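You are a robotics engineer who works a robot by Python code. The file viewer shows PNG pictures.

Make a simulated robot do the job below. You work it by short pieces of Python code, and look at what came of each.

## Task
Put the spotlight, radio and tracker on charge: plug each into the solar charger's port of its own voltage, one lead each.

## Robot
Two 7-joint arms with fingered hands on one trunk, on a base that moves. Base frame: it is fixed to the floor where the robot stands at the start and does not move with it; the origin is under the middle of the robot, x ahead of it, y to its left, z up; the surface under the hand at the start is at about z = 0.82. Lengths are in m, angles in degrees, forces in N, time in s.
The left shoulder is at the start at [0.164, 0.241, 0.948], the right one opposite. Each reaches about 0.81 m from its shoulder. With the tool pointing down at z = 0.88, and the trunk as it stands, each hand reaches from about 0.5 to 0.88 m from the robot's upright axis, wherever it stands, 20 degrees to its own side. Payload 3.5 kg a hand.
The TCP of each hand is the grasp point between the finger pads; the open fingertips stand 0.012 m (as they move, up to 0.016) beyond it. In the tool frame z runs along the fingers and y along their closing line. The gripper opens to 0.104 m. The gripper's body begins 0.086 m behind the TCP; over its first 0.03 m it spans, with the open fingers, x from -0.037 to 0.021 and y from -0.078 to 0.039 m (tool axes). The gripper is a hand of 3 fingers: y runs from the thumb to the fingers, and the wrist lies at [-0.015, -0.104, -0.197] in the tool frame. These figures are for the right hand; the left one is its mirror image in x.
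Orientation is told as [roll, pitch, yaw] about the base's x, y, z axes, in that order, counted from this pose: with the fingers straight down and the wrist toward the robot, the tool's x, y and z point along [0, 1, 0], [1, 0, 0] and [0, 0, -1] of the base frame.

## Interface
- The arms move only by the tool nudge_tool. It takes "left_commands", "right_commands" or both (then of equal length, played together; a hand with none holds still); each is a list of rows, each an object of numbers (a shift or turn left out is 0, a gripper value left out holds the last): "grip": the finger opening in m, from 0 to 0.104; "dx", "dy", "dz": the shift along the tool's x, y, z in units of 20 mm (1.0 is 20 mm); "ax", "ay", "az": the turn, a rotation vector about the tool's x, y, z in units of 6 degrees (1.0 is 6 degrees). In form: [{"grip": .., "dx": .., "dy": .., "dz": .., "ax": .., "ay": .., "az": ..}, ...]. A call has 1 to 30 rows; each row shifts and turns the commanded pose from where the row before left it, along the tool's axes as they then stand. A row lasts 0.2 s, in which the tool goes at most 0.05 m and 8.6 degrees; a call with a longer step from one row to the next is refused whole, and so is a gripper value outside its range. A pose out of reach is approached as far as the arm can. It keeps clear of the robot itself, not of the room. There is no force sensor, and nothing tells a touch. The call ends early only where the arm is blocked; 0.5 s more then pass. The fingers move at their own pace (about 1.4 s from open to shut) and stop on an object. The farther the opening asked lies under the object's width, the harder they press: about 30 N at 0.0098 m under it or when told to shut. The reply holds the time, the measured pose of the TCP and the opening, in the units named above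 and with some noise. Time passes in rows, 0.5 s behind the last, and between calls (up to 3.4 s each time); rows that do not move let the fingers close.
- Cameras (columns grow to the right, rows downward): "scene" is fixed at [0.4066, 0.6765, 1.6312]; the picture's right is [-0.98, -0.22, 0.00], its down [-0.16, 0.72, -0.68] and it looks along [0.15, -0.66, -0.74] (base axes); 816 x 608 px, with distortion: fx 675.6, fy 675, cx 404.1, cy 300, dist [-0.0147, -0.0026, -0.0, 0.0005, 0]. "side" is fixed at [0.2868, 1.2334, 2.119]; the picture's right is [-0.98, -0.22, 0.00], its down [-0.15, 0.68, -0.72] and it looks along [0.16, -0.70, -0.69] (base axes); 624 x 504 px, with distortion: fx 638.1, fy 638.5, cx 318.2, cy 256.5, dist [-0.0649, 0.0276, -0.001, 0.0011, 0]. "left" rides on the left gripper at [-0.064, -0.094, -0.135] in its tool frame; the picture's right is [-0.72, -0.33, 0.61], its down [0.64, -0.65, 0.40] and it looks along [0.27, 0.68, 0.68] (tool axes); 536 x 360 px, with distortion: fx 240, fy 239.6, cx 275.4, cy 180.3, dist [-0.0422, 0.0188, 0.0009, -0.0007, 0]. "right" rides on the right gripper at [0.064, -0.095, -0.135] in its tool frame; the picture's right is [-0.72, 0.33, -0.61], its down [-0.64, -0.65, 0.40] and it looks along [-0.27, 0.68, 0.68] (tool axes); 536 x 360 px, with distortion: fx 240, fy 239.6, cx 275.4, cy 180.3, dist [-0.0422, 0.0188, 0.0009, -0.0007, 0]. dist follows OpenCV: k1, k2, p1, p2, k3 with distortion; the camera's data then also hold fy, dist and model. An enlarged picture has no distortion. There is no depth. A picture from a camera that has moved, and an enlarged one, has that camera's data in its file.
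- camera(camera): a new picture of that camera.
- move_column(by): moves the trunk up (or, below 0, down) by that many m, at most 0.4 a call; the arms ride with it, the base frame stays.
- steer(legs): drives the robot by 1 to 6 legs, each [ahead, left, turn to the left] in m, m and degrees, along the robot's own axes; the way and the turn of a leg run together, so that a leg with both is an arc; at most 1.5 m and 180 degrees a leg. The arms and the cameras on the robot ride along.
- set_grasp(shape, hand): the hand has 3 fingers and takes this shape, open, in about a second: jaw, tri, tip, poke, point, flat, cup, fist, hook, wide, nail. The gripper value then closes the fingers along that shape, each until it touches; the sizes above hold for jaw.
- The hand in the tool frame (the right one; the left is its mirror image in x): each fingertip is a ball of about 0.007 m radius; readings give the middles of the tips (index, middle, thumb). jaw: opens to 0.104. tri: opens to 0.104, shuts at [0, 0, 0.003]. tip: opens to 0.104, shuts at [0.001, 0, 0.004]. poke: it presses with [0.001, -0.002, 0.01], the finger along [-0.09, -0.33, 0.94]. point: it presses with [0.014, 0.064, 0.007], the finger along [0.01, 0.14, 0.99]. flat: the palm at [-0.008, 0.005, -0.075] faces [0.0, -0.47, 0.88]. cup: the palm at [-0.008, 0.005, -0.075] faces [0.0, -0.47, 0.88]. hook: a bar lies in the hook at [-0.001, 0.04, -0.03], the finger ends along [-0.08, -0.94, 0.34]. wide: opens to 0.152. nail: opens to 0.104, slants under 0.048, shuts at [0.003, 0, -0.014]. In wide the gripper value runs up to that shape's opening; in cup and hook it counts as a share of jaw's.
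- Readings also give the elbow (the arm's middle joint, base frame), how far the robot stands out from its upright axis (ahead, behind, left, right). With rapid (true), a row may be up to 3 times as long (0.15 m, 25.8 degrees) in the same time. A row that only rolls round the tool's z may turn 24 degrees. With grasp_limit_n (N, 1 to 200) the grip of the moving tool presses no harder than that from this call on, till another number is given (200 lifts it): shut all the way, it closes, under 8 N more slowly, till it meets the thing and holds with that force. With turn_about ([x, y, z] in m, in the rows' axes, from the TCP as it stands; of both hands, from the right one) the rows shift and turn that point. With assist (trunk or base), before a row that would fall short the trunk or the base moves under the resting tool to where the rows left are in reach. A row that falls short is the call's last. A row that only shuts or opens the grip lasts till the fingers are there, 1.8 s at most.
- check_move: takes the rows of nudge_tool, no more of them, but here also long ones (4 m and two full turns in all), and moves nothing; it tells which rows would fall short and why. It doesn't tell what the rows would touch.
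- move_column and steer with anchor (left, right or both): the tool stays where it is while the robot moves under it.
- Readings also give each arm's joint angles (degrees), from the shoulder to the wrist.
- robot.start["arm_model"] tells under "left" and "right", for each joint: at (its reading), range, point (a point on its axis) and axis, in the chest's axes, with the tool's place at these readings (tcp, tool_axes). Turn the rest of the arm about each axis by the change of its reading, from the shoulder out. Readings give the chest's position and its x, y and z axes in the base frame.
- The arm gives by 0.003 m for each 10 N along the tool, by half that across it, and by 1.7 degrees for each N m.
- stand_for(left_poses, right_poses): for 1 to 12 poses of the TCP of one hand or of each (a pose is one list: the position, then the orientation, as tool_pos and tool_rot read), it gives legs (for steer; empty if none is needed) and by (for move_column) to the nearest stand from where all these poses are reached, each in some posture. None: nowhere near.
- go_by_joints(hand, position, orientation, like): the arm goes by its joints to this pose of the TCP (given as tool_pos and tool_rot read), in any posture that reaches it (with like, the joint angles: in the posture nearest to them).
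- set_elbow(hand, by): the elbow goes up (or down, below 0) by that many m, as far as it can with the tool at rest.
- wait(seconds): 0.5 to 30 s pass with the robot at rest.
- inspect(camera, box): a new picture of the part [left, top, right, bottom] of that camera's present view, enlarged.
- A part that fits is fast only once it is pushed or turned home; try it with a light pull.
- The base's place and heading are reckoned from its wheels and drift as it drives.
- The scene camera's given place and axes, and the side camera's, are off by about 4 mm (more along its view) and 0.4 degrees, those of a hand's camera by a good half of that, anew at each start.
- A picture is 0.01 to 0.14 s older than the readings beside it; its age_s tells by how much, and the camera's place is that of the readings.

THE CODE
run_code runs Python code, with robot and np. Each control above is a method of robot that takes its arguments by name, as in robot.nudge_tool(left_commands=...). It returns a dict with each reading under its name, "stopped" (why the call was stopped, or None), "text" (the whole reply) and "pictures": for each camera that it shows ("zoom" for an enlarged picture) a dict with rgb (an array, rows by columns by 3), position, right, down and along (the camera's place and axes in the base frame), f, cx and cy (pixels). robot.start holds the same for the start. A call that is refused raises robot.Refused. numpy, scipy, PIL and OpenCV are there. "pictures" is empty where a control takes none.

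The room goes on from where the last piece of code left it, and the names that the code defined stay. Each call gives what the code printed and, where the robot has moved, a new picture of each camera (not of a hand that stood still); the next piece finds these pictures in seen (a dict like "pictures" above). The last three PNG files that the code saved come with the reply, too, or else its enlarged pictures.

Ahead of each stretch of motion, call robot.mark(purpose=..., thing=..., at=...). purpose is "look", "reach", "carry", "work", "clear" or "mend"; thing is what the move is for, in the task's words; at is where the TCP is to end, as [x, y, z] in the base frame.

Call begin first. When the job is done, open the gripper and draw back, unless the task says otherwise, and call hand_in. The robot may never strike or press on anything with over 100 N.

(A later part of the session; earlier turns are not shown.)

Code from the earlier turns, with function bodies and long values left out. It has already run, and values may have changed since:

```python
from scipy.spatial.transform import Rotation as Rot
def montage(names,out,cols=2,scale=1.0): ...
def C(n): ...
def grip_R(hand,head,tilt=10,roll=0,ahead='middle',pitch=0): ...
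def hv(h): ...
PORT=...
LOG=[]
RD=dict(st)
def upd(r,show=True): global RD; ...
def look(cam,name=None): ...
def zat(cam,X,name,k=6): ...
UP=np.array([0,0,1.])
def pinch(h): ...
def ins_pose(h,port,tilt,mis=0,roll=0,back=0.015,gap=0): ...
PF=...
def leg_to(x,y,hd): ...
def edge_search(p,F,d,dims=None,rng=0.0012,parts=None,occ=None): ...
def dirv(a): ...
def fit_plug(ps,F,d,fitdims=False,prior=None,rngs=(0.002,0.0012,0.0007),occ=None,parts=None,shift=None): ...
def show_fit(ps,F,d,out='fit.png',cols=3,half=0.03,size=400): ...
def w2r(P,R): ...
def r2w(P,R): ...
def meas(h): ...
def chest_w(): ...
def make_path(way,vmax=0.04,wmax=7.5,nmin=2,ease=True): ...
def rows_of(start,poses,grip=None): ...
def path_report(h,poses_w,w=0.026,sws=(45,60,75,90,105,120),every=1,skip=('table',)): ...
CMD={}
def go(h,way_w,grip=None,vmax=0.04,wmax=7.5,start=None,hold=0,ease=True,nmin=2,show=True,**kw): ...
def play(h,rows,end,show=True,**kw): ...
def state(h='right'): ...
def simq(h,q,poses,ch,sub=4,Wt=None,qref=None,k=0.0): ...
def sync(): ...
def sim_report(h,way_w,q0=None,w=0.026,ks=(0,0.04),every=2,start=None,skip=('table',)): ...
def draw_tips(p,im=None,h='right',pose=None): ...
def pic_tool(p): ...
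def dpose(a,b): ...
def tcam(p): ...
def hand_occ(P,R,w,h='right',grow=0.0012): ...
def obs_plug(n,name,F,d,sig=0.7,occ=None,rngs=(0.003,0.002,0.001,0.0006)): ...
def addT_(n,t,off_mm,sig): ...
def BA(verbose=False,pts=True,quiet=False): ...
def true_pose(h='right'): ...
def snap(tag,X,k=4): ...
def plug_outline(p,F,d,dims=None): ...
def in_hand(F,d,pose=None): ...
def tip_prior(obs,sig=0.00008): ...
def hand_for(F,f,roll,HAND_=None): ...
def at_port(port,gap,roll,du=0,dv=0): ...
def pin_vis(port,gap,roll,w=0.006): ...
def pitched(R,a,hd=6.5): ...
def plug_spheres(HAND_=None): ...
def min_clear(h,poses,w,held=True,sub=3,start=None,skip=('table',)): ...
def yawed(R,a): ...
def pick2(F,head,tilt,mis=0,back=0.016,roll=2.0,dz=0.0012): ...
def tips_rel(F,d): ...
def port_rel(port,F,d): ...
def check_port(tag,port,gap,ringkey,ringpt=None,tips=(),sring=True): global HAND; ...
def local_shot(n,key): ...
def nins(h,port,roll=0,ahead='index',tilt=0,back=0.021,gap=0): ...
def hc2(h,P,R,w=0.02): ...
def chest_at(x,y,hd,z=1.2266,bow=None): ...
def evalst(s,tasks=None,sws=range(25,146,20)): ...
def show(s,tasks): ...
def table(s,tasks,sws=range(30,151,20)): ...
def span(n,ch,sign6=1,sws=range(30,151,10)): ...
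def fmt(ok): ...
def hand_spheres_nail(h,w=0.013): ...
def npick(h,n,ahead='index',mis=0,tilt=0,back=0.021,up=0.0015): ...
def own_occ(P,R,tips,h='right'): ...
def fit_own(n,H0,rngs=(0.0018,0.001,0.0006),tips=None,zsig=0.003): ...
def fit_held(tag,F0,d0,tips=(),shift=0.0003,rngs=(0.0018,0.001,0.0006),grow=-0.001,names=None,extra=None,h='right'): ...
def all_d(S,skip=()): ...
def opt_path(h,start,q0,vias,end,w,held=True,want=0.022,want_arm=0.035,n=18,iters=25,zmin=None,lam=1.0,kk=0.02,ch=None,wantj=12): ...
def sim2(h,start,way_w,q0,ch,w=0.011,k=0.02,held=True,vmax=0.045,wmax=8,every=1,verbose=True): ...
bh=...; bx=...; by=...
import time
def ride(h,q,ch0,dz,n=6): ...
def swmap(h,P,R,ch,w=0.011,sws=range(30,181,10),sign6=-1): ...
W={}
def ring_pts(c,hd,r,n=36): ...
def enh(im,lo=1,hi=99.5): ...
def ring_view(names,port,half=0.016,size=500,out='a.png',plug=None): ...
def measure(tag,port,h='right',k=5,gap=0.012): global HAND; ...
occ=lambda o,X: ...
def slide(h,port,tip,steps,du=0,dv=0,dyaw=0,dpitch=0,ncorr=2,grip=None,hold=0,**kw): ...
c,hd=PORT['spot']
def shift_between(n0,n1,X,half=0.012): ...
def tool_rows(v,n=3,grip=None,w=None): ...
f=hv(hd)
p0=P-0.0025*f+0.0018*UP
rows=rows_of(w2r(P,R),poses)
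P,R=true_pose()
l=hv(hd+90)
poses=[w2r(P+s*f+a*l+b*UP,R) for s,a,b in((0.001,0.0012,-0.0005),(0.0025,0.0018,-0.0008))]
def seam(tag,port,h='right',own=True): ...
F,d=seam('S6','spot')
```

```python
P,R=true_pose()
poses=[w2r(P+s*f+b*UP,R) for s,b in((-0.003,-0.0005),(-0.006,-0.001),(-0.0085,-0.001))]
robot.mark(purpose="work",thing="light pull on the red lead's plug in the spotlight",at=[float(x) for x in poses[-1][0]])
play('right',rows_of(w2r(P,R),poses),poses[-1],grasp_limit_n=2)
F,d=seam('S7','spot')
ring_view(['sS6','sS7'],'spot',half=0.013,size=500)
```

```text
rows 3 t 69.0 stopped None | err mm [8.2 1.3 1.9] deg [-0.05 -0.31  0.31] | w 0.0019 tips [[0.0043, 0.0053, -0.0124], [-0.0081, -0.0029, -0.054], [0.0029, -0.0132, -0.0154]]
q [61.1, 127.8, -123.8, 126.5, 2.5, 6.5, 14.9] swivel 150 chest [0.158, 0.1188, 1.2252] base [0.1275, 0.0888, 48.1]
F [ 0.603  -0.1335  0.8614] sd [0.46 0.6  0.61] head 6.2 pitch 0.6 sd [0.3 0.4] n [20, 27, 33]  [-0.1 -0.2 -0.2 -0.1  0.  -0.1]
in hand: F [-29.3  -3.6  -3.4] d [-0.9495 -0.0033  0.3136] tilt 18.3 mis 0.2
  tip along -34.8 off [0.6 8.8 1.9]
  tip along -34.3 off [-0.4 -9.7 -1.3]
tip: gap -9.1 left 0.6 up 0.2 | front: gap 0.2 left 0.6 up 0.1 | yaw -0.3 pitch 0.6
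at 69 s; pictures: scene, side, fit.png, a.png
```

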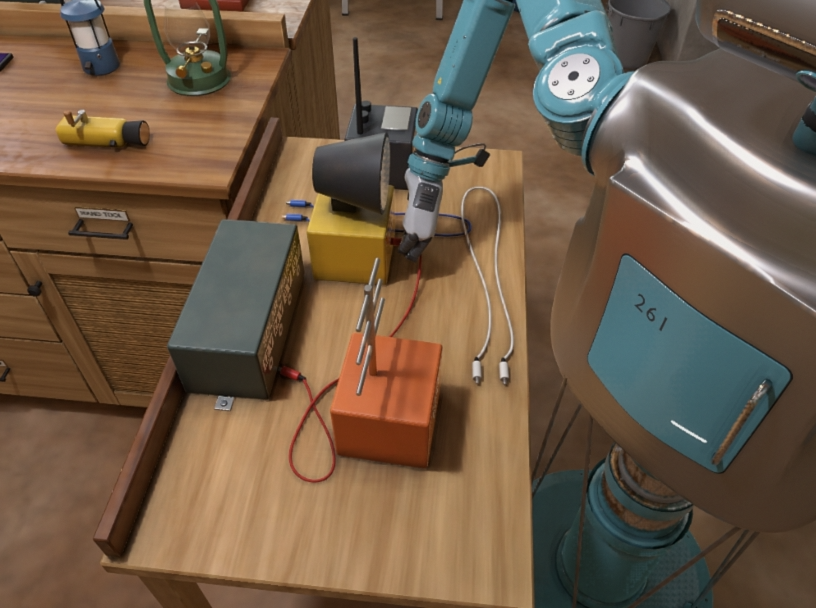

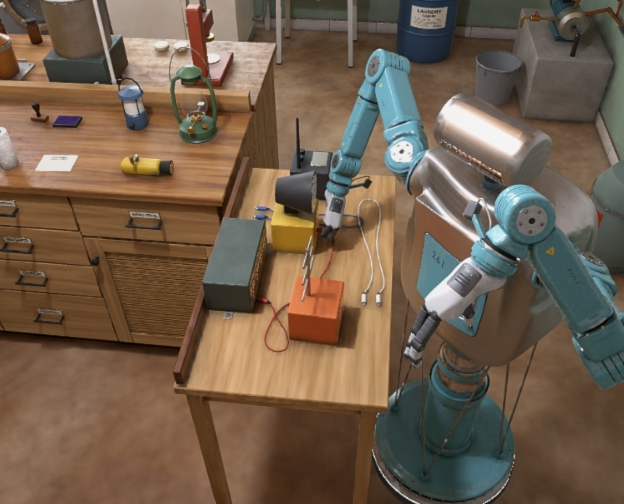

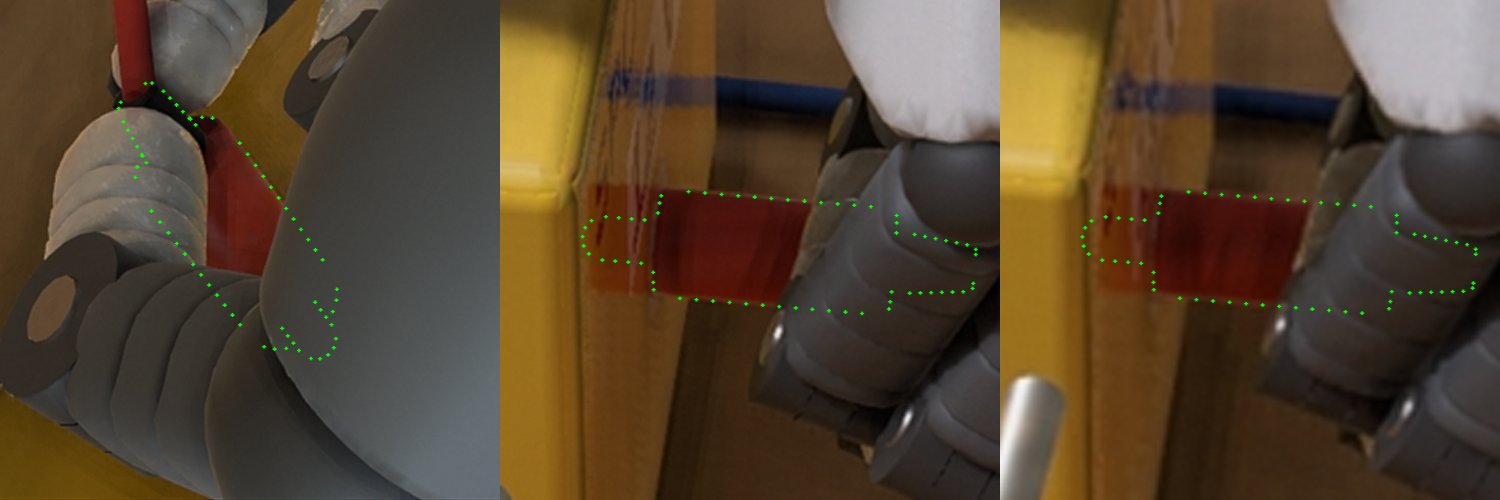

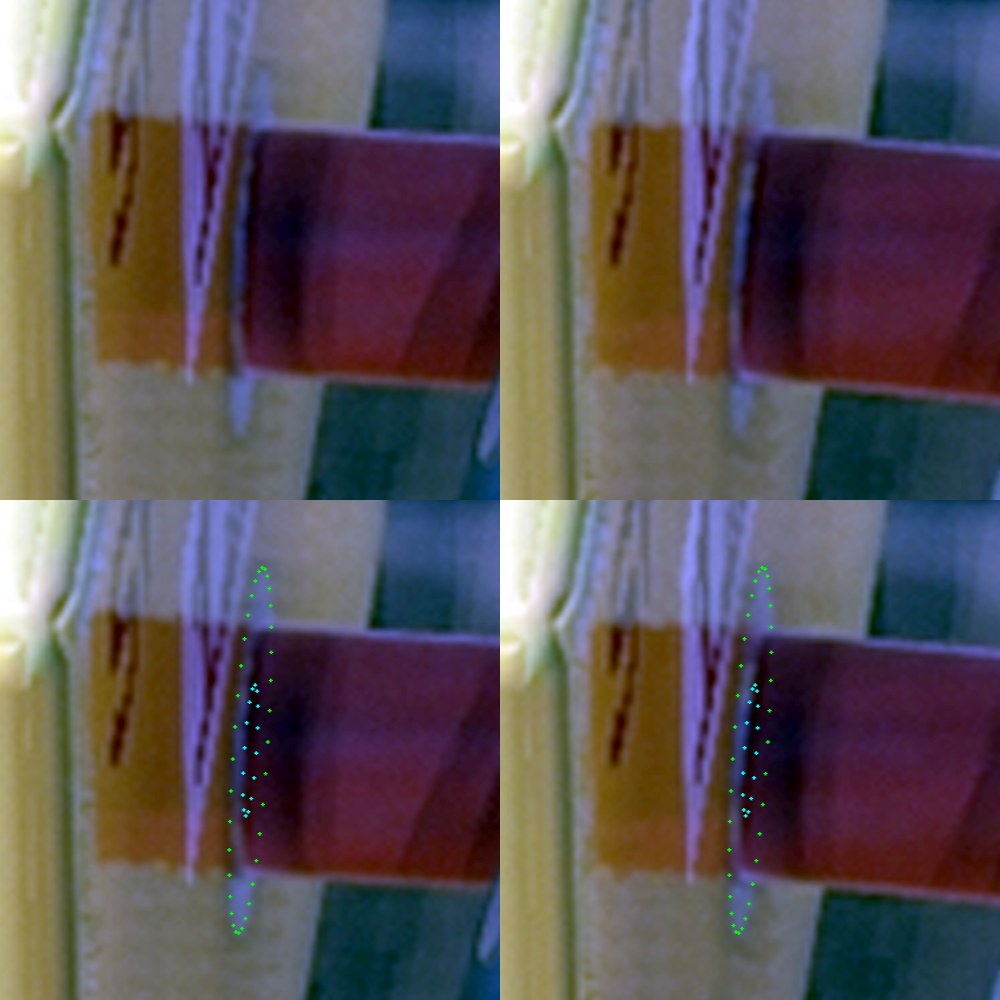

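```python
Fr=np.array(PF['red1'][0]); zat('scene',Fr-0.015*hv(-24),'sR1',6); zat('side',Fr-0.015*hv(-24),'dR1',6)
def table_fit(names,F0,head,zc=0.8258,shift=0.0003,occ=None,rngs=(0.003,0.0015,0.0007)):
    pr=lambda F,d: np.r_[(F[2]-zc)/0.0003,d[2]/0.01]
    F,d,_,qs=fit_plug([C(n) for n in names],np.array(F0),hv(head),prior=pr,rngs=rngs,shift=shift,occ=occ); show_fit(qs,F,d,half=0.04,size=500); return F,float(np.degrees(np.arctan2(d[1],d[0])))
print(PF['red1']); PFn=table_fit(['sR1','dR1'],Fr,-23.8)
```

```text
(array([0.7048, 0.1332, 0.8264]), -23.8)
F [0.7047 0.1343 0.8259] sd [0.25 0.36 0.32] head -12.5 pitch 0.7 sd [0.2 0.4] n [64, 63]  [-0.  -0.   0.   0.1]
at 69 s; pictures: fit.png
```

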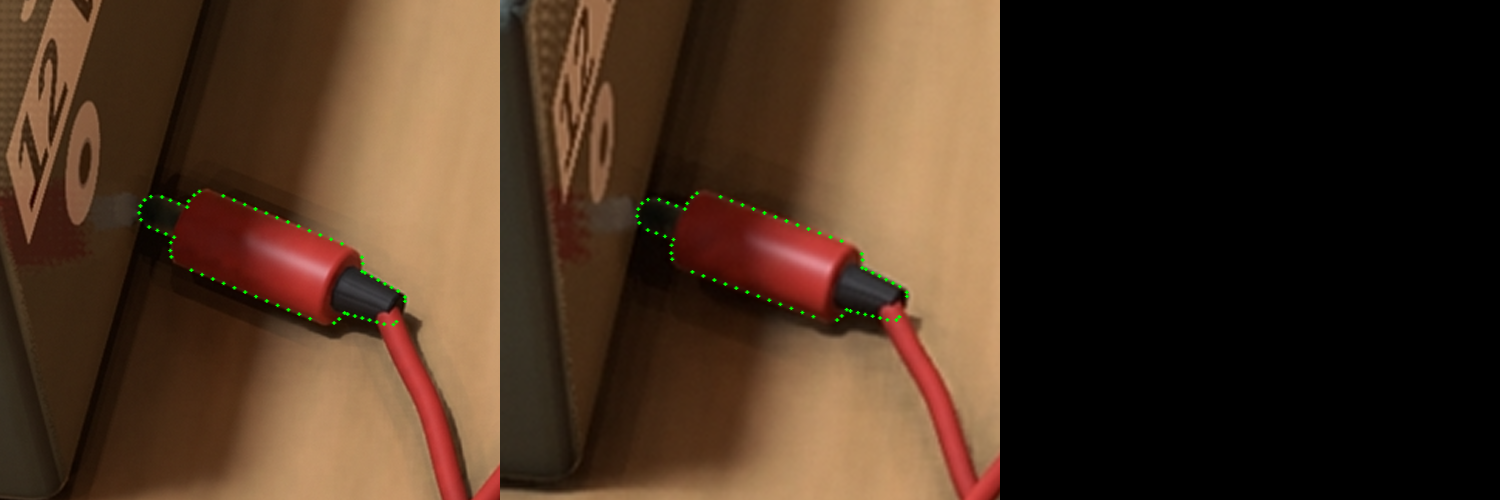

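```python
PF['red1']=(np.array([0.7047,0.1343,0.8258]),-12.5)
ch0=chest_w()
print(' '*30,''.join('%8d'%s for s in range(70,161,10)))
for tilt in(15,20,25,30):
    for mis in(0,6,12,19):
        P,R=npick('right','red1','middle',mis,tilt,0.023,0.0008)
        print(tilt,mis,hc2('right',P,R,0.022).ljust(12),hc2('right',P,R,0.011).ljust(12),swmap('right',P,R,ch0,0.022,range(70,161,10)))
```

```text
70      80      90     100     110     120     130     140     150     160
15 0 1ch15        3ch15         -27/29  -38/29  -42/29  -27/29   -5/29   16/19     --    43/4    39/7    40/7  
15 6 4ch15        6ch15         -32/30  -43/30  -45/30  -28/30   -5/30   14/20     --    46/5    50/7    51/7  
15 12 8ch15        9ch15         -38/32  -47/32  -49/32  -27/32   -5/32   13/21     --    44/6    53/8    52/8  
15 19 9ch38        9ch38         -47/35  -47/35  -48/35  -26/35   -5/35   13/22     --    44/6    42/8    42/8  
20 0 3ch15        5ch15         -16/26  -29/26  -34/26  -30/26   -8/26   14/20     --    29/2    27/5    26/5  
20 6 6ch15        8ch15         -21/28  -33/28  -39/28  -32/28  -10/28   11/21     --    39/3    37/6    37/6  
20 12 10ch15       11ch15        -26/30  -38/30  -41/30  -33/30  -10/30    8/23     --    41/5    49/7    48/7  
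20 19 14ch15       14ch15        -34/32  -45/32  -45/32  -32/32  -11/32    7/25     --    38/5    50/7    52/7  
25 0 5ch15        7ch15          -7/25  -20/25  -28/25  -33/25  -11/25   12/21     --      --    14/2    12/3  
25 6 8ch15        10ch15        -11/26  -23/26  -34/26  -36/26  -14/26    7/24     --    27/1    25/3    24/4  
25 12 12ch15       12ch15        -19/28  -27/28  -39/28  -39/28  -16/28    3/27     --    37/2    37/5    37/5  
25 19 16ch15       16ch15        -28/30  -33/30  -44/30  -39/30  -18/30    0/30     --    33/4    45/6    47/6  
30 0 7a343        7a343           3/23  -11/23  -21/23  -32/23  -15/23    9/23     --      --      --      --  
30 6 10ch15       12ch15         -2/24  -13/24  -26/24  -35/24  -20/24    3/24     --      --    14/0    15/1  
30 12 14ch15       14ch15        -10/26  -18/26  -29/26  -37/26  -23/26   -2/26     --      --    26/2    27/2  
30 19 18ch15       18ch15        -20/28  -28/28  -33/28  -42/28  -25/28   -7/28     --    26/1    40/3    42/4
at 69 s; pictures: none, as the robot has not moved
```

```python
def npick2(h,n,mis,tilt,roll,back,up,ahead='middle'):
    F,head=PF[n]; R=grip_R(h,head+mis,tilt,roll,ahead); G=np.array(F)-back*hv(head); G[2]+=up; return G-R@pinch(h),R
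def hand_of(P,R,n): F,head=PF[n]; return R.T@(F-P),R.T@hv(head)
for dz in(0,0.05,0.10,0.15):
    ch=chest_at(bx,by,bh,1.225+dz); print('dz',dz,' '*27,''.join('%8d'%s for s in range(70,161,10)))
    for tilt,mis,roll in((16,4,0),(20,4,0),(20,4,4)):
        P,R=npick2('right','red1',mis,tilt,roll,0.023,0.0008)
        print(tilt,mis,roll,hc2('right',P,R,0.022).ljust(12),hc2('right',P,R,0.011).ljust(12),swmap('right',P,R,ch,0.022,range(70,161,10)))
    Hh=hand_of(*npick2('right','red1',0,18,0,0.023,0.002),'red1')
    for roll in(0,10,20):
        P,R=hand_for(PORT['12'][0],hv(6.5),roll,Hh); P2,R2=hand_for(PORT['12'][0]-0.02*hv(6.5),hv(6.5),roll,Hh)
        print('12V  ',roll,hc2('right',P,R,0.011).ljust(12),hc2('right',P2,R2,0.011).ljust(12),swmap('right',P2,R2,ch,0.011,range(70,161,10)))
```

```text
dz 0                                   70      80      90     100     110     120     130     140     150     160
16 4 0 4ch15        5ch15         -28/29  -39/29  -42/29  -29/29   -6/29   14/20     --    46/5    44/7    44/7  
20 4 0 5ch15        7ch15         -19/27  -31/27  -37/27  -32/27   -9/27   12/21     --    36/3    34/6    33/6  
20 4 4 5ch15        6ch15         -24/27  -32/27  -40/27  -20/27    3/27   25/15     --    35/4    30/6    28/7  
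12V   0 6ch15        26ch15        -34/26  -34/26  -27/26   -4/26   17/26   36/12   51/20   58/21   58/20   60/17 
12V   10 6ch15        26ch15        -34/25  -34/25   -8/25   20/25   39/25   39/7    44/16   51/19   40/19   37/11 
12V   20 6ch15        19a341        -34/26  -28/26    3/26   22/26   22/24   23/3    26/12   27/15   34/13   31/5  
dz 0.05                                   70      80      90     100     110     120     130     140     150     160
16 4 0 4ch15        5ch15         -23/41  -31/41  -32/41  -16/41    4/41   21/38   37/13     --      --      --  
20 4 0 5ch15        7ch15         -15/40  -25/40  -29/40  -19/40    2/40   19/38   36/13     --      --      --  
20 4 4 5ch15        6ch15         -17/39  -24/39  -25/39   -8/39   13/39   32/32   39/10     --      --      --  
12V   0 6ch15        26ch15        -24/37  -23/37  -13/37    8/37   26/37   41/27   55/0      --      --      --  
12V   10 6ch15        26ch15        -18/36  -13/36    7/36   32/36   38/36   39/18     --      --      --    38/0  
12V   20 6ch15        19a341        -14/37   -2/37   21/37   22/37   22/37   24/15     --      --      --    30/0  
dz 0.1                                   70      80      90     100     110     120     130     140     150     160
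16 4 0 4ch15        5ch15         -14/56  -18/56  -14/56   -2/56   14/56   29/44   42/24   43/8      --      --  
20 4 0 5ch15        7ch15          -8/54  -14/54  -12/54   -3/54   12/54   27/43   36/24   33/8      --      --  
20 4 4 5ch15        6ch15          -5/53  -10/53   -7/53    6/53   25/53   40/39   37/21   30/6      --      --  
12V   0 6ch15        26ch15        -11/50   -7/50    4/50   19/50   34/50   47/39   58/17   59/1      --      --  
12V   10 6ch15        26ch15          2/48    9/48   25/48   39/48   38/48   39/30   47/12     --      --      --  
12V   20 6ch15        19a341         10/49   22/49   24/49   23/49   23/44   24/25   25/9      --      --      --  
dz 0.15                                   70      80      90     100     110     120     130     140     150     160
16 4 0 4ch15        5ch15          -0/65   -2/68    2/68   12/68   24/66   37/49   43/32   43/17   45/4      --  
20 4 0 5ch15        7ch15           5/65    1/66    3/66   10/66   22/65   35/48   33/31   32/17   34/4      --  
20 4 4 5ch15        6ch15           9/66    8/66   12/66   22/66   35/62   42/45   34/29   28/14   27/2      --  
12V   0 6ch15        26ch15          5/60    8/60   17/60   30/60   42/60   53/47   58/28   59/12     --      --  
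12V   10 6ch15        26ch15         22/59   28/59   40/59   40/59   37/56   39/38   50/21   43/7      --      --  
12V   20 6ch15        19a341         26/59   26/59   25/59   24/59   23/48   25/32   25/17   28/4      --      --
at 69 s; pictures: none, as the robot has not moved
```

```python
q0=np.array(RD['right_joint angles']); Pn,Rn=true_pose(); f=hv(6.5)
G=npick2('right','red1',4,17,3,0.023,0.0008); G1=(G[0]+0.022*UP-0.008*f,G[1])
B0=(Pn-0.022*f+0.018*UP,Rn); qb=simq('right',q0,[B0],ch0)[-1]
for dz in(0,0.05):
    q1,ch1=ride('right',qb,ch0,dz) if dz else(qb,ch0); S1=(B0[0]+dz*UP,B0[1])
    vias=[(np.array([0.55,-0.06,0.86+dz/2]),Rn),(np.array([0.585,0.015,0.855]),Rn),(np.array([0.65,0.065,0.875]),Rn)]
    t=time.time(); w_=opt_path('right',S1,q1,vias,G1,0.022,held=False,ch=ch1,wantj=10,want=0.018,want_arm=0.03,iters=22,zmin=0.84,n=14); print(dz,time.time()-t); W[dz]=w_
    sim2('right',S1,w_+[G],q1,ch1,w=0.022,held=False)
```

```text
0 27.067578315734863
0 [ 0.555 -0.129  0.86 ] hand 37 spot15 | sw150 arm 53head self 241 jm 13 [  62  132 -126  131    2    6   13]
1 [ 0.56  -0.101  0.845] hand 31 spot14 | sw145 arm 47head self 229 jm 13 [  70  130 -131  131    2    3   11]
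2 [ 0.569 -0.061  0.838] hand 26 spot20 | sw138 arm 41head self 214 jm 11 [  79  127 -136  133    2   -5   11]
3 [ 0.584 -0.021  0.839] hand 14 spot22 | sw129 arm 35head self 209 jm 7 [  88  123 -140  137    2  -18   12]
4 [0.605 0.014 0.847] hand 25 head39 | sw120 arm 24head self 188 jm 5 [  94  114 -140  139    6  -32   16]
5 [0.63  0.041 0.867] hand 19 tr6 | sw112 arm 25head self 188 jm 5 [  93  106 -129  139   21  -41   14]
6 [0.655 0.068 0.883] hand 20 tr9 | sw107 arm 30head self 201 jm 10 [  94  100 -121  134   40  -44    9]
7 [0.673 0.103 0.872] hand 25 ch15 | sw108 arm 36head self 212 jm 16 [  96   92 -122  128   41  -41   16]
8 [0.679 0.134 0.845] hand 14 ch15 | sw113 arm 29head self 216 jm 22 [  92   85 -125  122   27  -32   34]
9 [0.686 0.139 0.821] hand 7 ch15 | sw117 arm 22head self 224 jm 22 [  88   81 -125  117   19  -29   42]
10 [0.689 0.139 0.813] hand 4 ch15 | sw118 arm 20head self 228 jm 22 [  86   80 -125  115   18  -28   44]
0.05 35.445643186569214
0 [ 0.556 -0.129  0.912] hand 38 spot15 | sw149 arm 69head self 242 jm 12 [  56  128 -121  132    3    2   16]
1 [ 0.56  -0.102  0.9  ] hand 30 spot14 | sw145 arm 54head self 229 jm 11 [  60  124 -122  133    5   -4   16]
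2 [ 0.568 -0.064  0.888] hand 27 spot12 | sw139 arm 36head self 219 jm 10 [  66  118 -125  134    7  -13   18]
3 [ 0.58  -0.027  0.88 ] hand 17 spot22 | sw132 arm 29head self 212 jm 9 [  73  111 -127  135    8  -23   22]
4 [0.597 0.009 0.877] hand 22 head39 | sw125 arm 36head self 193 jm 10 [  77  103 -127  134   11  -30   27]
5 [0.623 0.039 0.877] hand 21 tr5 | sw120 arm 29head self 194 jm 14 [  80   96 -125  130   18  -33   29]
6 [0.648 0.069 0.875] hand 18 tr9 | sw118 arm 32head self 204 jm 20 [  82   90 -123  124   23  -32   30]
7 [0.666 0.102 0.861] hand 30 tr33 | sw118 arm 40head self 214 jm 24 [  81   83 -123  117   20  -29   39]
8 [0.678 0.134 0.842] hand 15 ch15 | sw119 arm 44head self 222 jm 26 [  77   76 -121  111   14  -27   49]
9 [0.687 0.139 0.821] hand 6 ch15 | sw121 arm 37head self 232 jm 28 [  73   72 -119  105    9  -24   54]
10 [0.689 0.139 0.813] hand 4 ch15 | sw122 arm 34head self 234 jm 29 [  71   71 -118  103    8  -24   56]
at 69 s; pictures: none, as the robot has not moved
```

```python
P,R=true_pose()
poses=[w2r(P-0.003*f,R),w2r(P-0.003*f,R),w2r(P-0.005*f+0.005*UP,R),w2r(P-0.011*f+0.013*UP,R),w2r(P-0.018*f+0.018*UP,R)]
rows=rows_of(w2r(P,R),poses); rows[1]={'grip':0.022}
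robot.mark(purpose="clear",thing="red lead's plug in the spotlight",at=[float(x) for x in poses[-1][0]+0.05*UP])
play('right',rows,poses[-1],grasp_limit_n=2)
upd(robot.move_column(by=0.05),False); CMD.pop('right',None); print(RD['time_s'],RD['stopped'],RD['right_tool_pos'],RD['right_joint angles'],RD['chest position'],RD['left_tool_pos'])
F,d=seam('S8','spot',own=False); state()
```

```text
rows 5 t 71.2 stopped None | err mm [ 1.  -0.6  0.2] deg [0.07 0.15 0.28] | w 0.0217 tips [[0.0018, 0.0196, -0.0137], [-0.0088, -0.0041, -0.0468], [0.0034, -0.0185, -0.0148]]
q [58.4, 132.4, -122.7, 130.6, 1.8, 7.2, 14.2] swivel 151 chest [0.158, 0.1188, 1.2252] base [0.1274, 0.0889, 48.1]
72.4 None [0.5564, -0.1459, 0.9165] [54.9, 130.5, -120.5, 131.0, 7.9, 5.8, 10.2] [0.1499, 0.1115, 1.2745] [0.2534, 0.6062, 1.4139]
F [ 0.6023 -0.1297  0.865 ] sd [0.68 2.1  1.97] head 8.1 pitch 4.0 sd [0.5 0.4] n [57, 61]  [-0.1  0.   0.1 -0. ]
in hand: F [-27.1  12.1  60.6] d [-0.9687  0.0171  0.2476] tilt 14.3 mis -1.0
  tip along -46.3 off [-15.9   8.3 -62.8]
  tip along -48.8 off [-16.7 -29.8 -63.3]
tip: gap -8.8 left 4.7 up 4.3 | front: gap 0.5 left 4.5 up 3.7 | yaw 1.6 pitch 4.0
clear hand (0.038, 'spot', 15) arm (0.0695, 'head', 6)
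at 72 s; pictures: scene, right, left, side, fit.png
```

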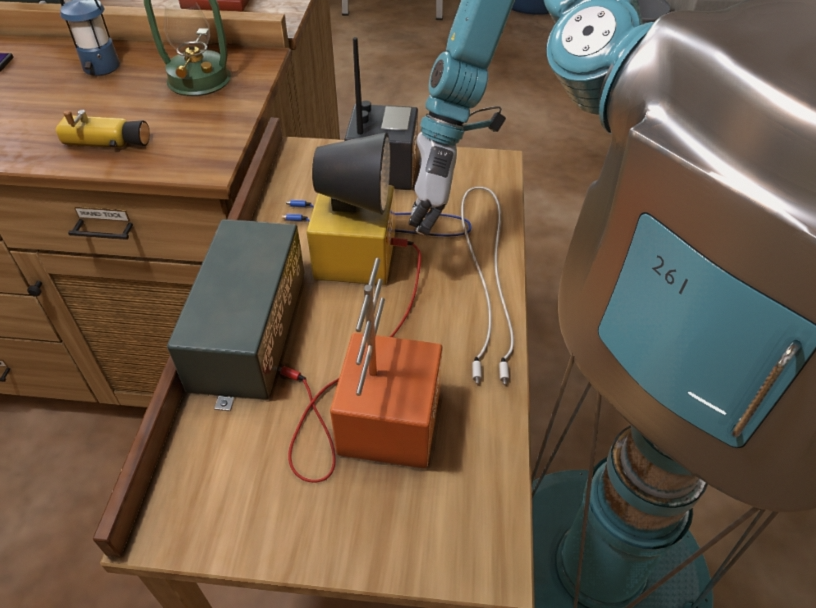

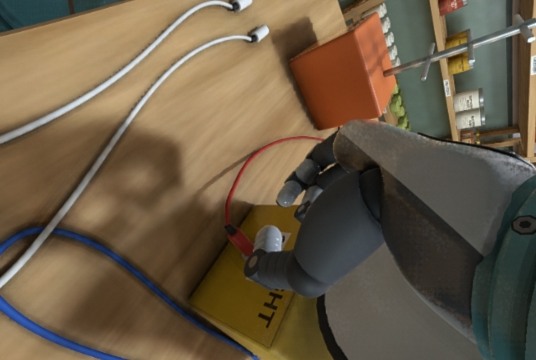

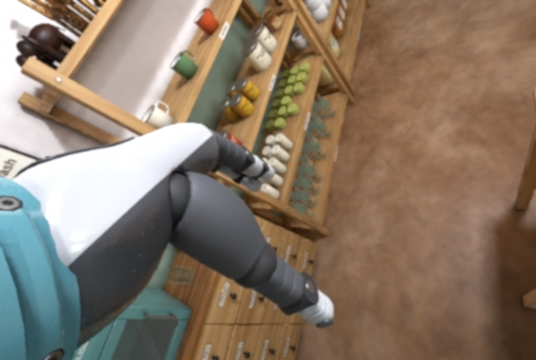

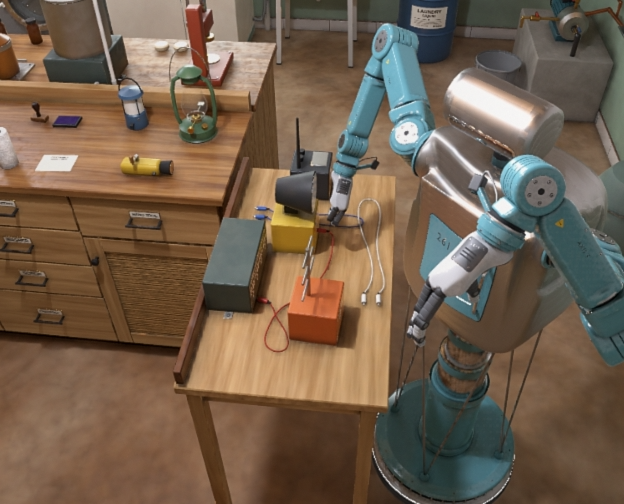

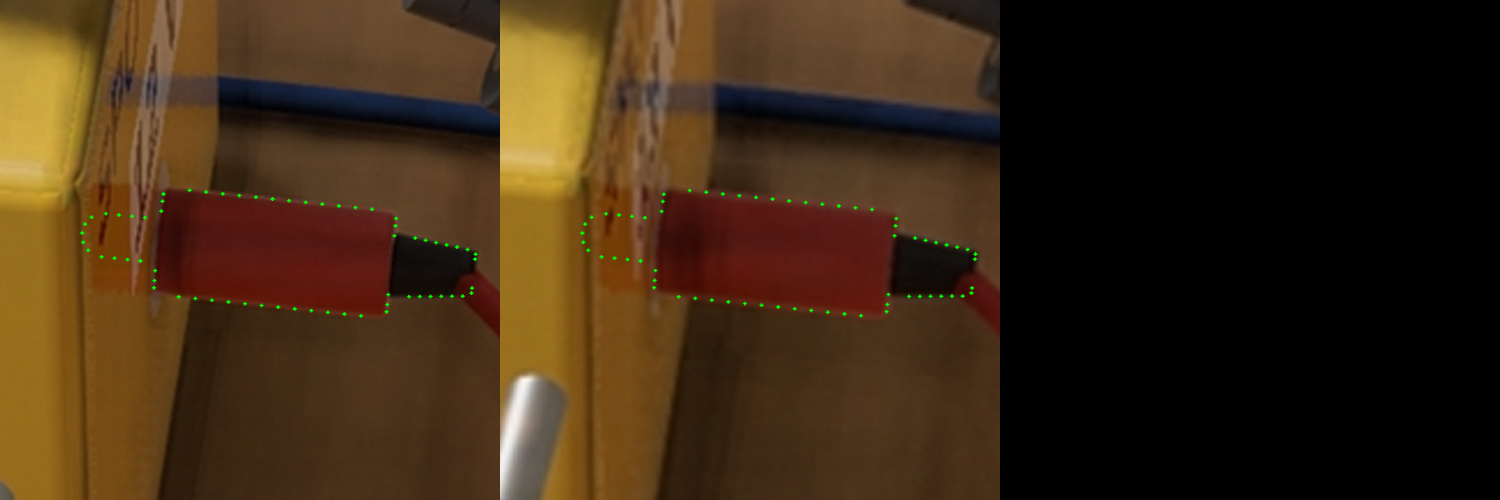

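```python
q0=np.array(RD['right_joint angles']); ch0=chest_w(); S1=true_pose()
wy=[(P+np.array([-0.006,0.002,0])*(i in(1,2,3)),R) for i,(P,R) in enumerate(W[0.05])]
sim2('right',S1,wy,q0,ch0,w=0.022,held=False,vmax=0.04)
st_=w2r(*S1); poses=make_path([st_]+[w2r(*w) for w in wy],0.04,7.5); rows=rows_of(st_,poses)+[{'dx':0.0}]*2
r=robot.check_move(right_commands=rows); print(r['text'])
if 'every row' in r['text']:
    robot.mark(purpose="reach",thing="red lead's other plug",at=[float(x) for x in w2r(*G)[0]])
    play('right',rows,poses[-1]); state()
    Fr,hr=PF['red1']; snap('P1',Fr-0.014*hv(hr),4)
    P,R=true_pose(); F,d,H2=fit_held('P1',Fr,hv(hr),shift=0.001,rngs=(0.0025,0.0012,0.0006),extra=lambda F,d:np.r_[(F[2]-0.8258)/0.0003,d[2]/0.01])
```

```text
0 [ 0.559 -0.13   0.911] hand 35 spot15 | sw150 arm 65head self 245 jm 13 [  57  129 -121  131    8    4   10]
1 [ 0.561 -0.104  0.9  ] hand 29 spot14 | sw146 arm 53head self 231 jm 11 [  61  126 -124  133    9   -2   10]
2 [ 0.564 -0.068  0.889] hand 29 spot12 | sw140 arm 41head self 216 jm 9 [  69  121 -127  135   10  -12   11]
3 [ 0.57  -0.032  0.881] hand 25 spot22 | sw132 arm 35head self 208 jm 7 [  78  116 -132  137   10  -21   15]
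4 [0.586 0.002 0.878] hand 27 head39 | sw125 arm 37head self 191 jm 8 [  85  108 -135  136   11  -30   21]
5 [0.609 0.031 0.877] hand 24 tr5 | sw120 arm 34head self 185 jm 10 [  89  101 -135  134   15  -34   26]
6 [0.638 0.055 0.877] hand 16 tr8 | sw118 arm 29head self 198 jm 14 [  91   96 -133  128   22  -33   27]
7 [0.658 0.086 0.871] hand 26 tr33 | sw118 arm 38head self 207 jm 14 [  92   88 -133  123   21  -31   34]
8 [0.673 0.115 0.853] hand 23 ch15 | sw121 arm 44head self 216 jm 15 [  89   80 -132  116   14  -28   47]
9 [0.679 0.132 0.84 ] hand 14 ch15 | sw123 arm 47head self 222 jm 18 [  85   76 -129  112    9  -27   55]
10 [0.681 0.138 0.835] hand 12 ch15 | sw123 arm 47head self 224 jm 19 [  83   75 -128  110    7  -26   57]
every row is in reach
right fingertips at the last pose, as now bent (base frame): [[0.682, 0.148, 0.848], [0.679, 0.127, 0.884], [0.674, 0.11, 0.851]]
rows 13 t 75.1 stopped None | err mm [1.5 0.8 0.1] deg [ 0.08 -0.11 -0.03] | w 0.0217 tips [[0.0018, 0.0196, -0.0137], [-0.0088, -0.0041, -0.0468], [0.0034, -0.0185, -0.0148]]
q [75.7, 75.8, -119.2, 110.5, 10.6, -26.8, 51.5] swivel 120 chest [0.1501, 0.1097, 1.2738] base [0.1274, 0.0888, 48.1]
clear hand (0.0111, 'ch', 15) arm (0.0418, 'head', 15)
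F [0.7048 0.1341 0.8259] sd [0.64 0.7  0.3 ] head -13.0 pitch 0.2 sd [0.3 0.3] n [28, 17, 22]  [-0.7 -0.2 -0.2 -0.1 -0.1 -0.1]
in hand: F [-19.1  -0.1  16.1] d [-0.953  -0.0761  0.2933] tilt 17.1 mis 4.4
  tip along -30.1 off [ -7.8  17.4 -20.9]
  tip along -29.1 off [ -5.2 -20.6 -22.3]
at 75 s; pictures: scene, right, side, fit.png
```

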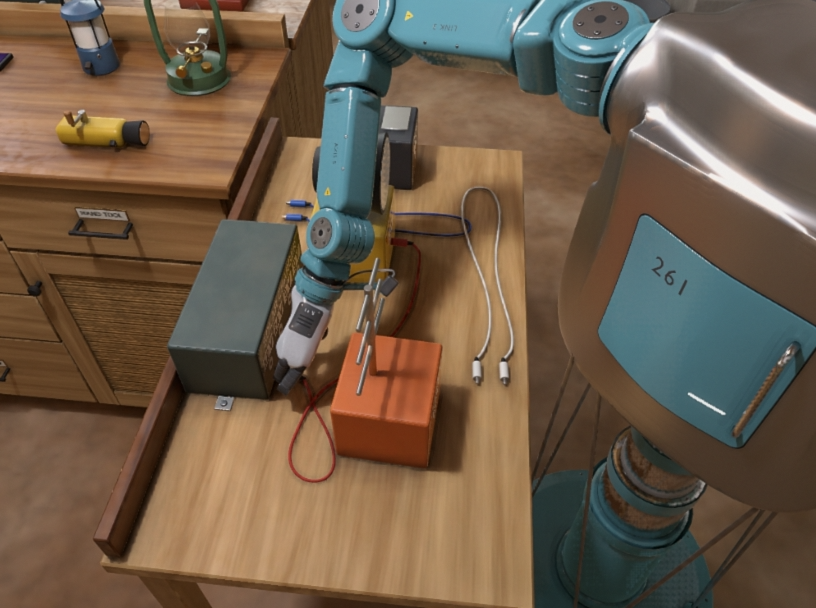

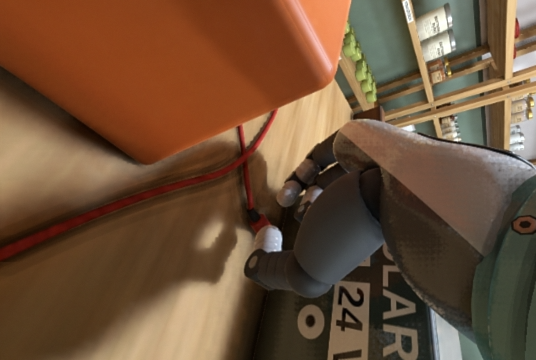

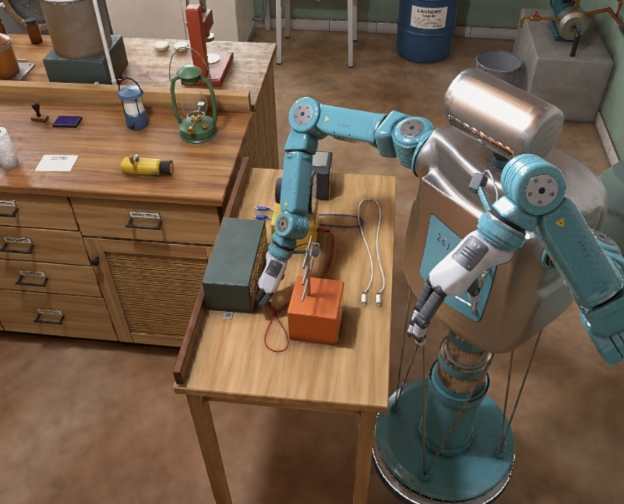

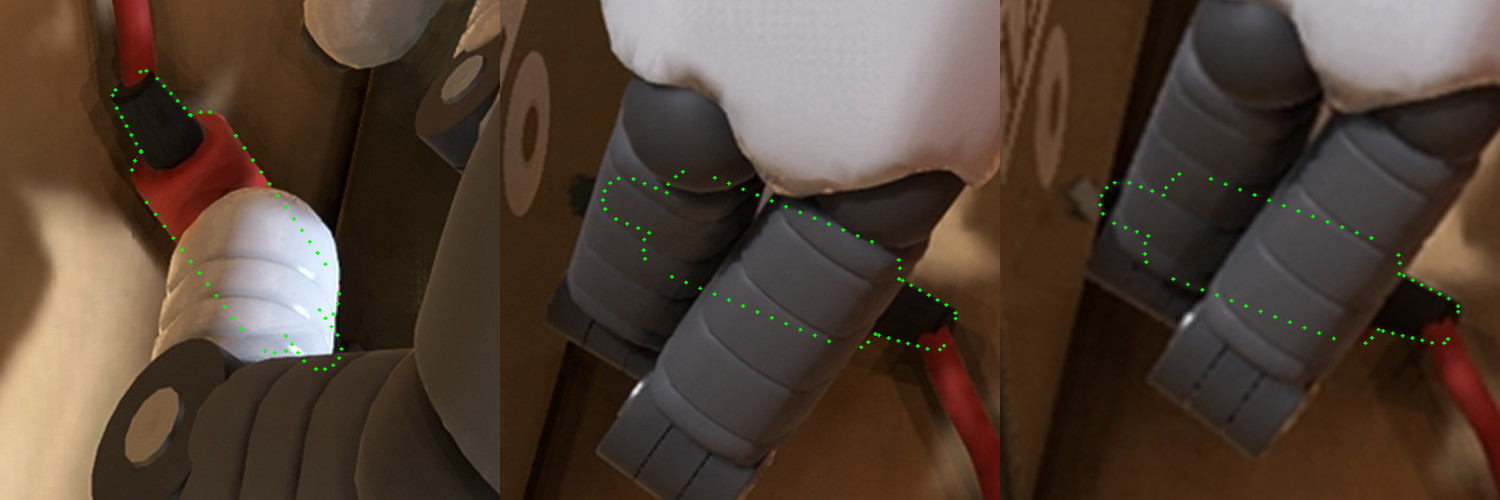

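```python
PF['red1']=(np.array([0.7048,0.1341,0.8258]),-13.0)
G=npick2('right','red1',3,19,1,0.0235,0.0005); print(hc2('right',*G,0.022),swmap('right',*G,chest_w(),0.022,range(110,131,5)))
# the hand camera saw the plug 0.7 mm off, so shift the pose of the hand by as much
P,R=true_pose(); cam=C('rP1'); e=-0.0007*cam['right']-0.0002*cam['down']; print(e)
go('right',[(G[0]+0.008*UP-0.001*hv(-13)-e,G[1]),(G[0]-e,G[1])],start=w2r(P,R),vmax=0.012,hold=1)
Fr,hr=PF['red1']; snap('P2',Fr-0.014*hv(hr),4); state()
P,R=true_pose(); F,d,H2=fit_held('P2',Fr,hv(hr),shift=0.001,rngs=(0.0025,0.0012,0.0006),extra=lambda F,d:np.r_[(F[2]-0.8258)/0.0003,d[2]/0.01])
print([np.round(P+R@np.array(t),4) for t in RD['right_fingertips'][::2]])
```

```text
4ch15    5/38   14/38   23/37   32/23   40/11 
[-0.0005 -0.     -0.0005]
rows 6 t 76.4 stopped None | err mm [-0.8  0.9  1.5] deg [ 0.19 -0.04 -0.03] | w 0.0222 tips [[0.0014, 0.018, -0.0139], [-0.0088, -0.0041, -0.0468], [0.0034, -0.0185, -0.0148]]
q [67.7, 73.5, -114.4, 106.8, -1.7, -27.5, 62.4] swivel 121 chest [0.1499, 0.1097, 1.2738] base [0.1274, 0.0889, 48.1]
clear hand (0.004, 'ch', 15) arm (0.0268, 'head', 15)
F [0.7042 0.1343 0.8259] sd [0.63 0.63 0.3 ] head -13.0 pitch 0.0 sd [0.4 0.4] n [41, 6, 7]  [-0.5  0.3  0.3 -0.   0.3 -0.1]
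in hand: F [-18.7  -4.1  -4.7] d [-0.9441 -0.0529  0.3255] tilt 19.0 mis 3.0
  tip along -23.2 off [-1.7 20.9 -1.6]
  tip along -23.4 off [  0.  -15.6  -2.5]
[array([0.6863, 0.1599, 0.8277]), array([0.6778, 0.1243, 0.8284])]
at 76 s; pictures: scene, right, side, fit.png
```

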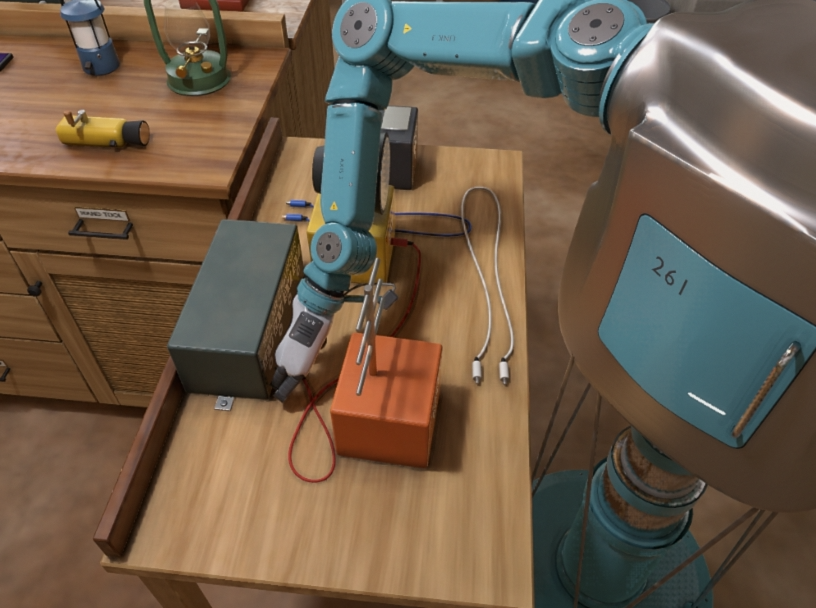

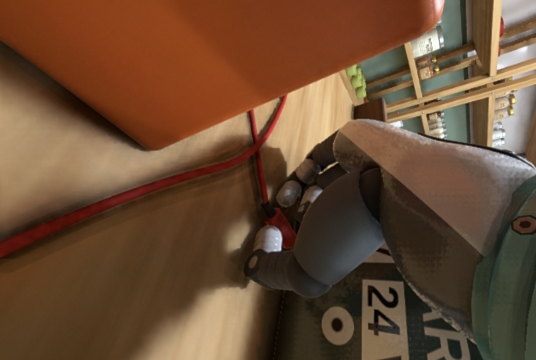

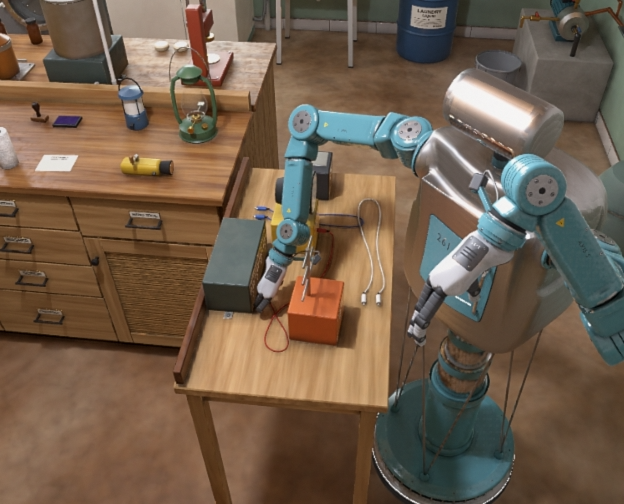

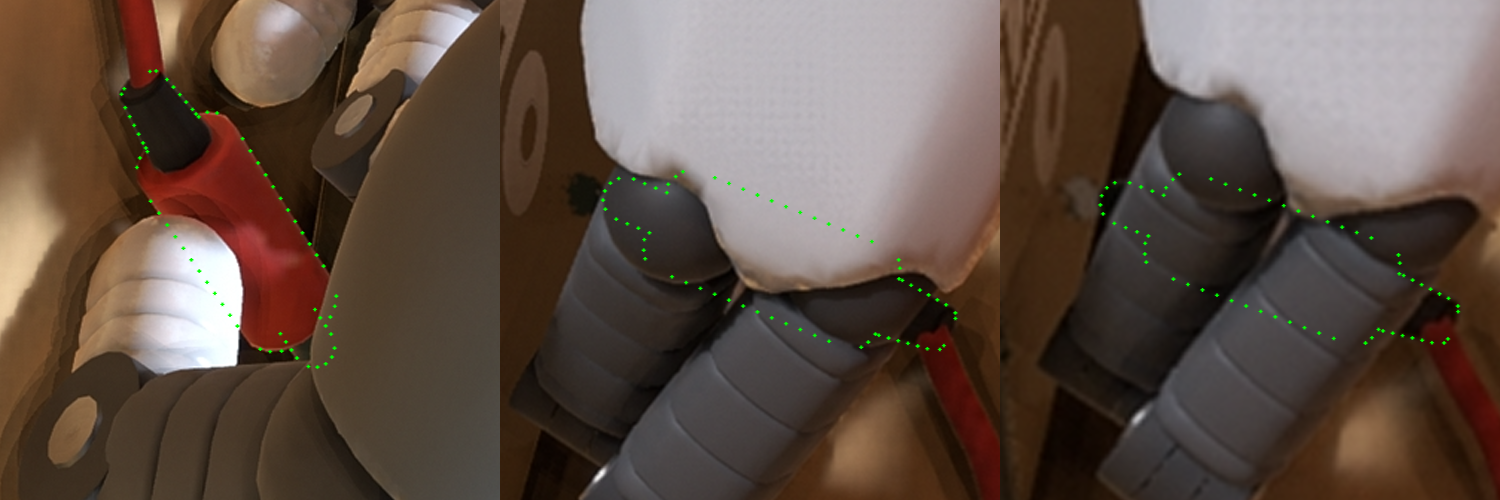

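```python
P,R=true_pose(); p1=w2r(P-0.0017*UP-0.0013*hv(77),R)
play('right',rows_of(w2r(P,R),[p1])+[{'grip':0.0}],p1,grasp_limit_n=5)
snap('P3',Fr-0.014*hv(hr),4)
H_,im=fit_own('rP3',(H2[0]+[0,0.002,-0.001],H2[1]))
P,R=true_pose(); print(P+R@H_[0],R@H_[1],[np.round(P+R@np.array(t),4) for t in RD['right_fingertips'][::2]]); montage([im],'a.png',cols=1)
```

```text
rows 2 t 77.3 stopped None | err mm [0.4 0.6 1.5] deg [ 0.22 -0.02  0.07] | w 0.0137 tips [[0.0036, 0.0127, -0.0136], [-0.0088, -0.0041, -0.0468], [0.0029, -0.0144, -0.0153]]
q [67.4, 73.6, -114.1, 106.8, -2.1, -27.3, 62.8] swivel 121 chest [0.149, 0.1107, 1.2725] base [0.1274, 0.0889, 48.1]
F [-0.0182 -0.0011 -0.0038] sd [0.31 0.34 0.42] head -178.4 pitch 23.7 sd [0.5 0.5] n [43]  
own: F [-18.2  -1.1  -3.8] d [-0.915  -0.0261  0.4027] tilt 23.7 mis 1.5 along -23.9 off [-0.4 -0.4 -1. ]
[0.706  0.1373 0.8246] [ 0.9763 -0.1998 -0.0835] [array([0.685 , 0.1551, 0.8266]), array([0.6804, 0.1284, 0.8288])]
at 77 s; pictures: scene, right, side, a.png
```

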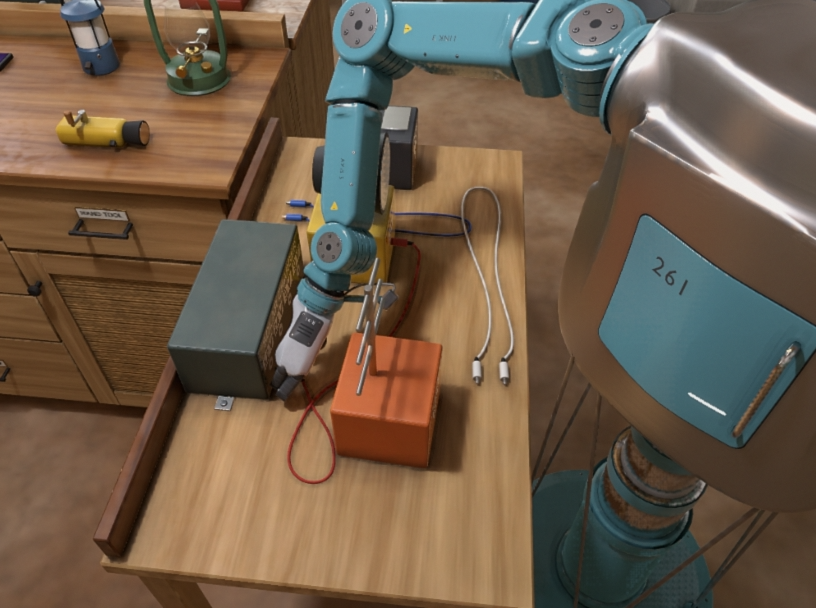

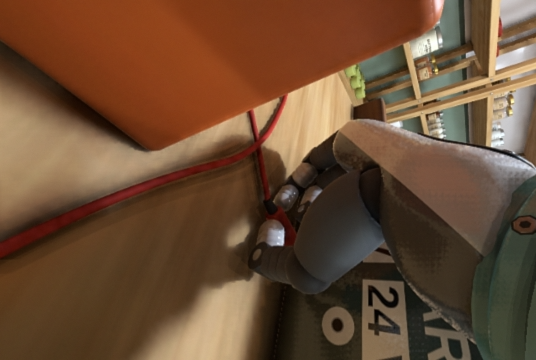

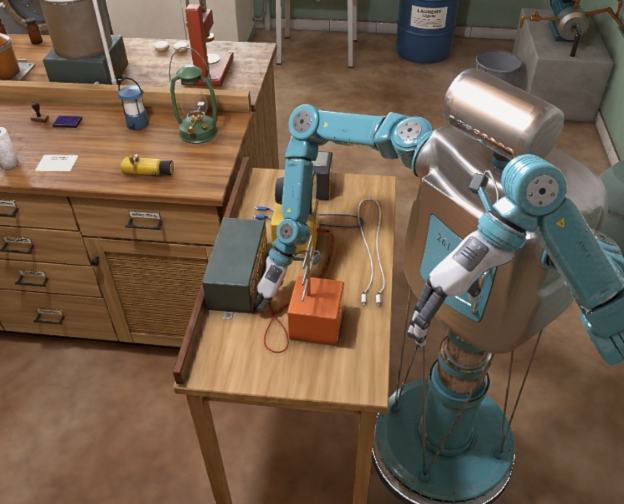

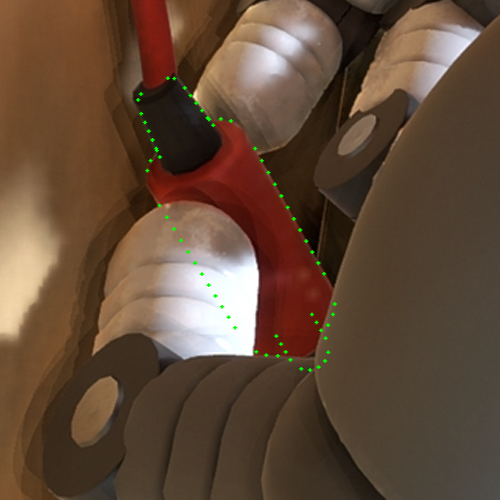

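```python
HAND=(H_[0],H_[1]); q0=np.array(RD['right_joint angles']); ch0=chest_w(); S1=true_pose()
I0=at_port('12',0.018,4)
mid=(S1[0]+0.014*UP-0.005*hv(-5),Rot.from_rotvec(0.25*Rot.from_matrix(I0[1]@S1[1].T).as_rotvec()).as_matrix()@S1[1])
sim2('right',S1,[mid,I0],q0,ch0,vmax=0.011,wmax=5)
Pf,Rf=at_port('12',0.0,4); print(hc2('right',Pf,Rf,0.011))
```

```text
0 [0.69  0.141 0.817] hand -1 ch43 | sw121 arm 28head self 227 jm 32 [  68   74 -115  107   -1  -27   62]
1 [0.687 0.141 0.824] hand 1 ch43 | sw121 arm 30head self 227 jm 31 [  70   75 -116  108    0  -26   58]
2 [0.684 0.142 0.833] hand 4 ch43 | sw121 arm 35head self 228 jm 29 [  73   76 -118  110    3  -25   52]
3 [0.682 0.143 0.841] hand 6 ch43 | sw120 arm 39head self 230 jm 27 [  76   77 -120  111    6  -24   46]
4 [0.68  0.145 0.847] hand 8 ch43 | sw120 arm 44head self 234 jm 25 [  79   77 -122  112    9  -22   39]
5 [0.679 0.146 0.85 ] hand 8 ch43 | sw120 arm 46head self 237 jm 23 [  81   77 -124  112   11  -21   35]
6 [0.679 0.146 0.85 ] hand 8 ch43 | sw120 arm 47head self 238 jm 22 [  82   78 -125  112   12  -20   34]
9ch15
at 77 s; pictures: none, as the robot has not moved
```

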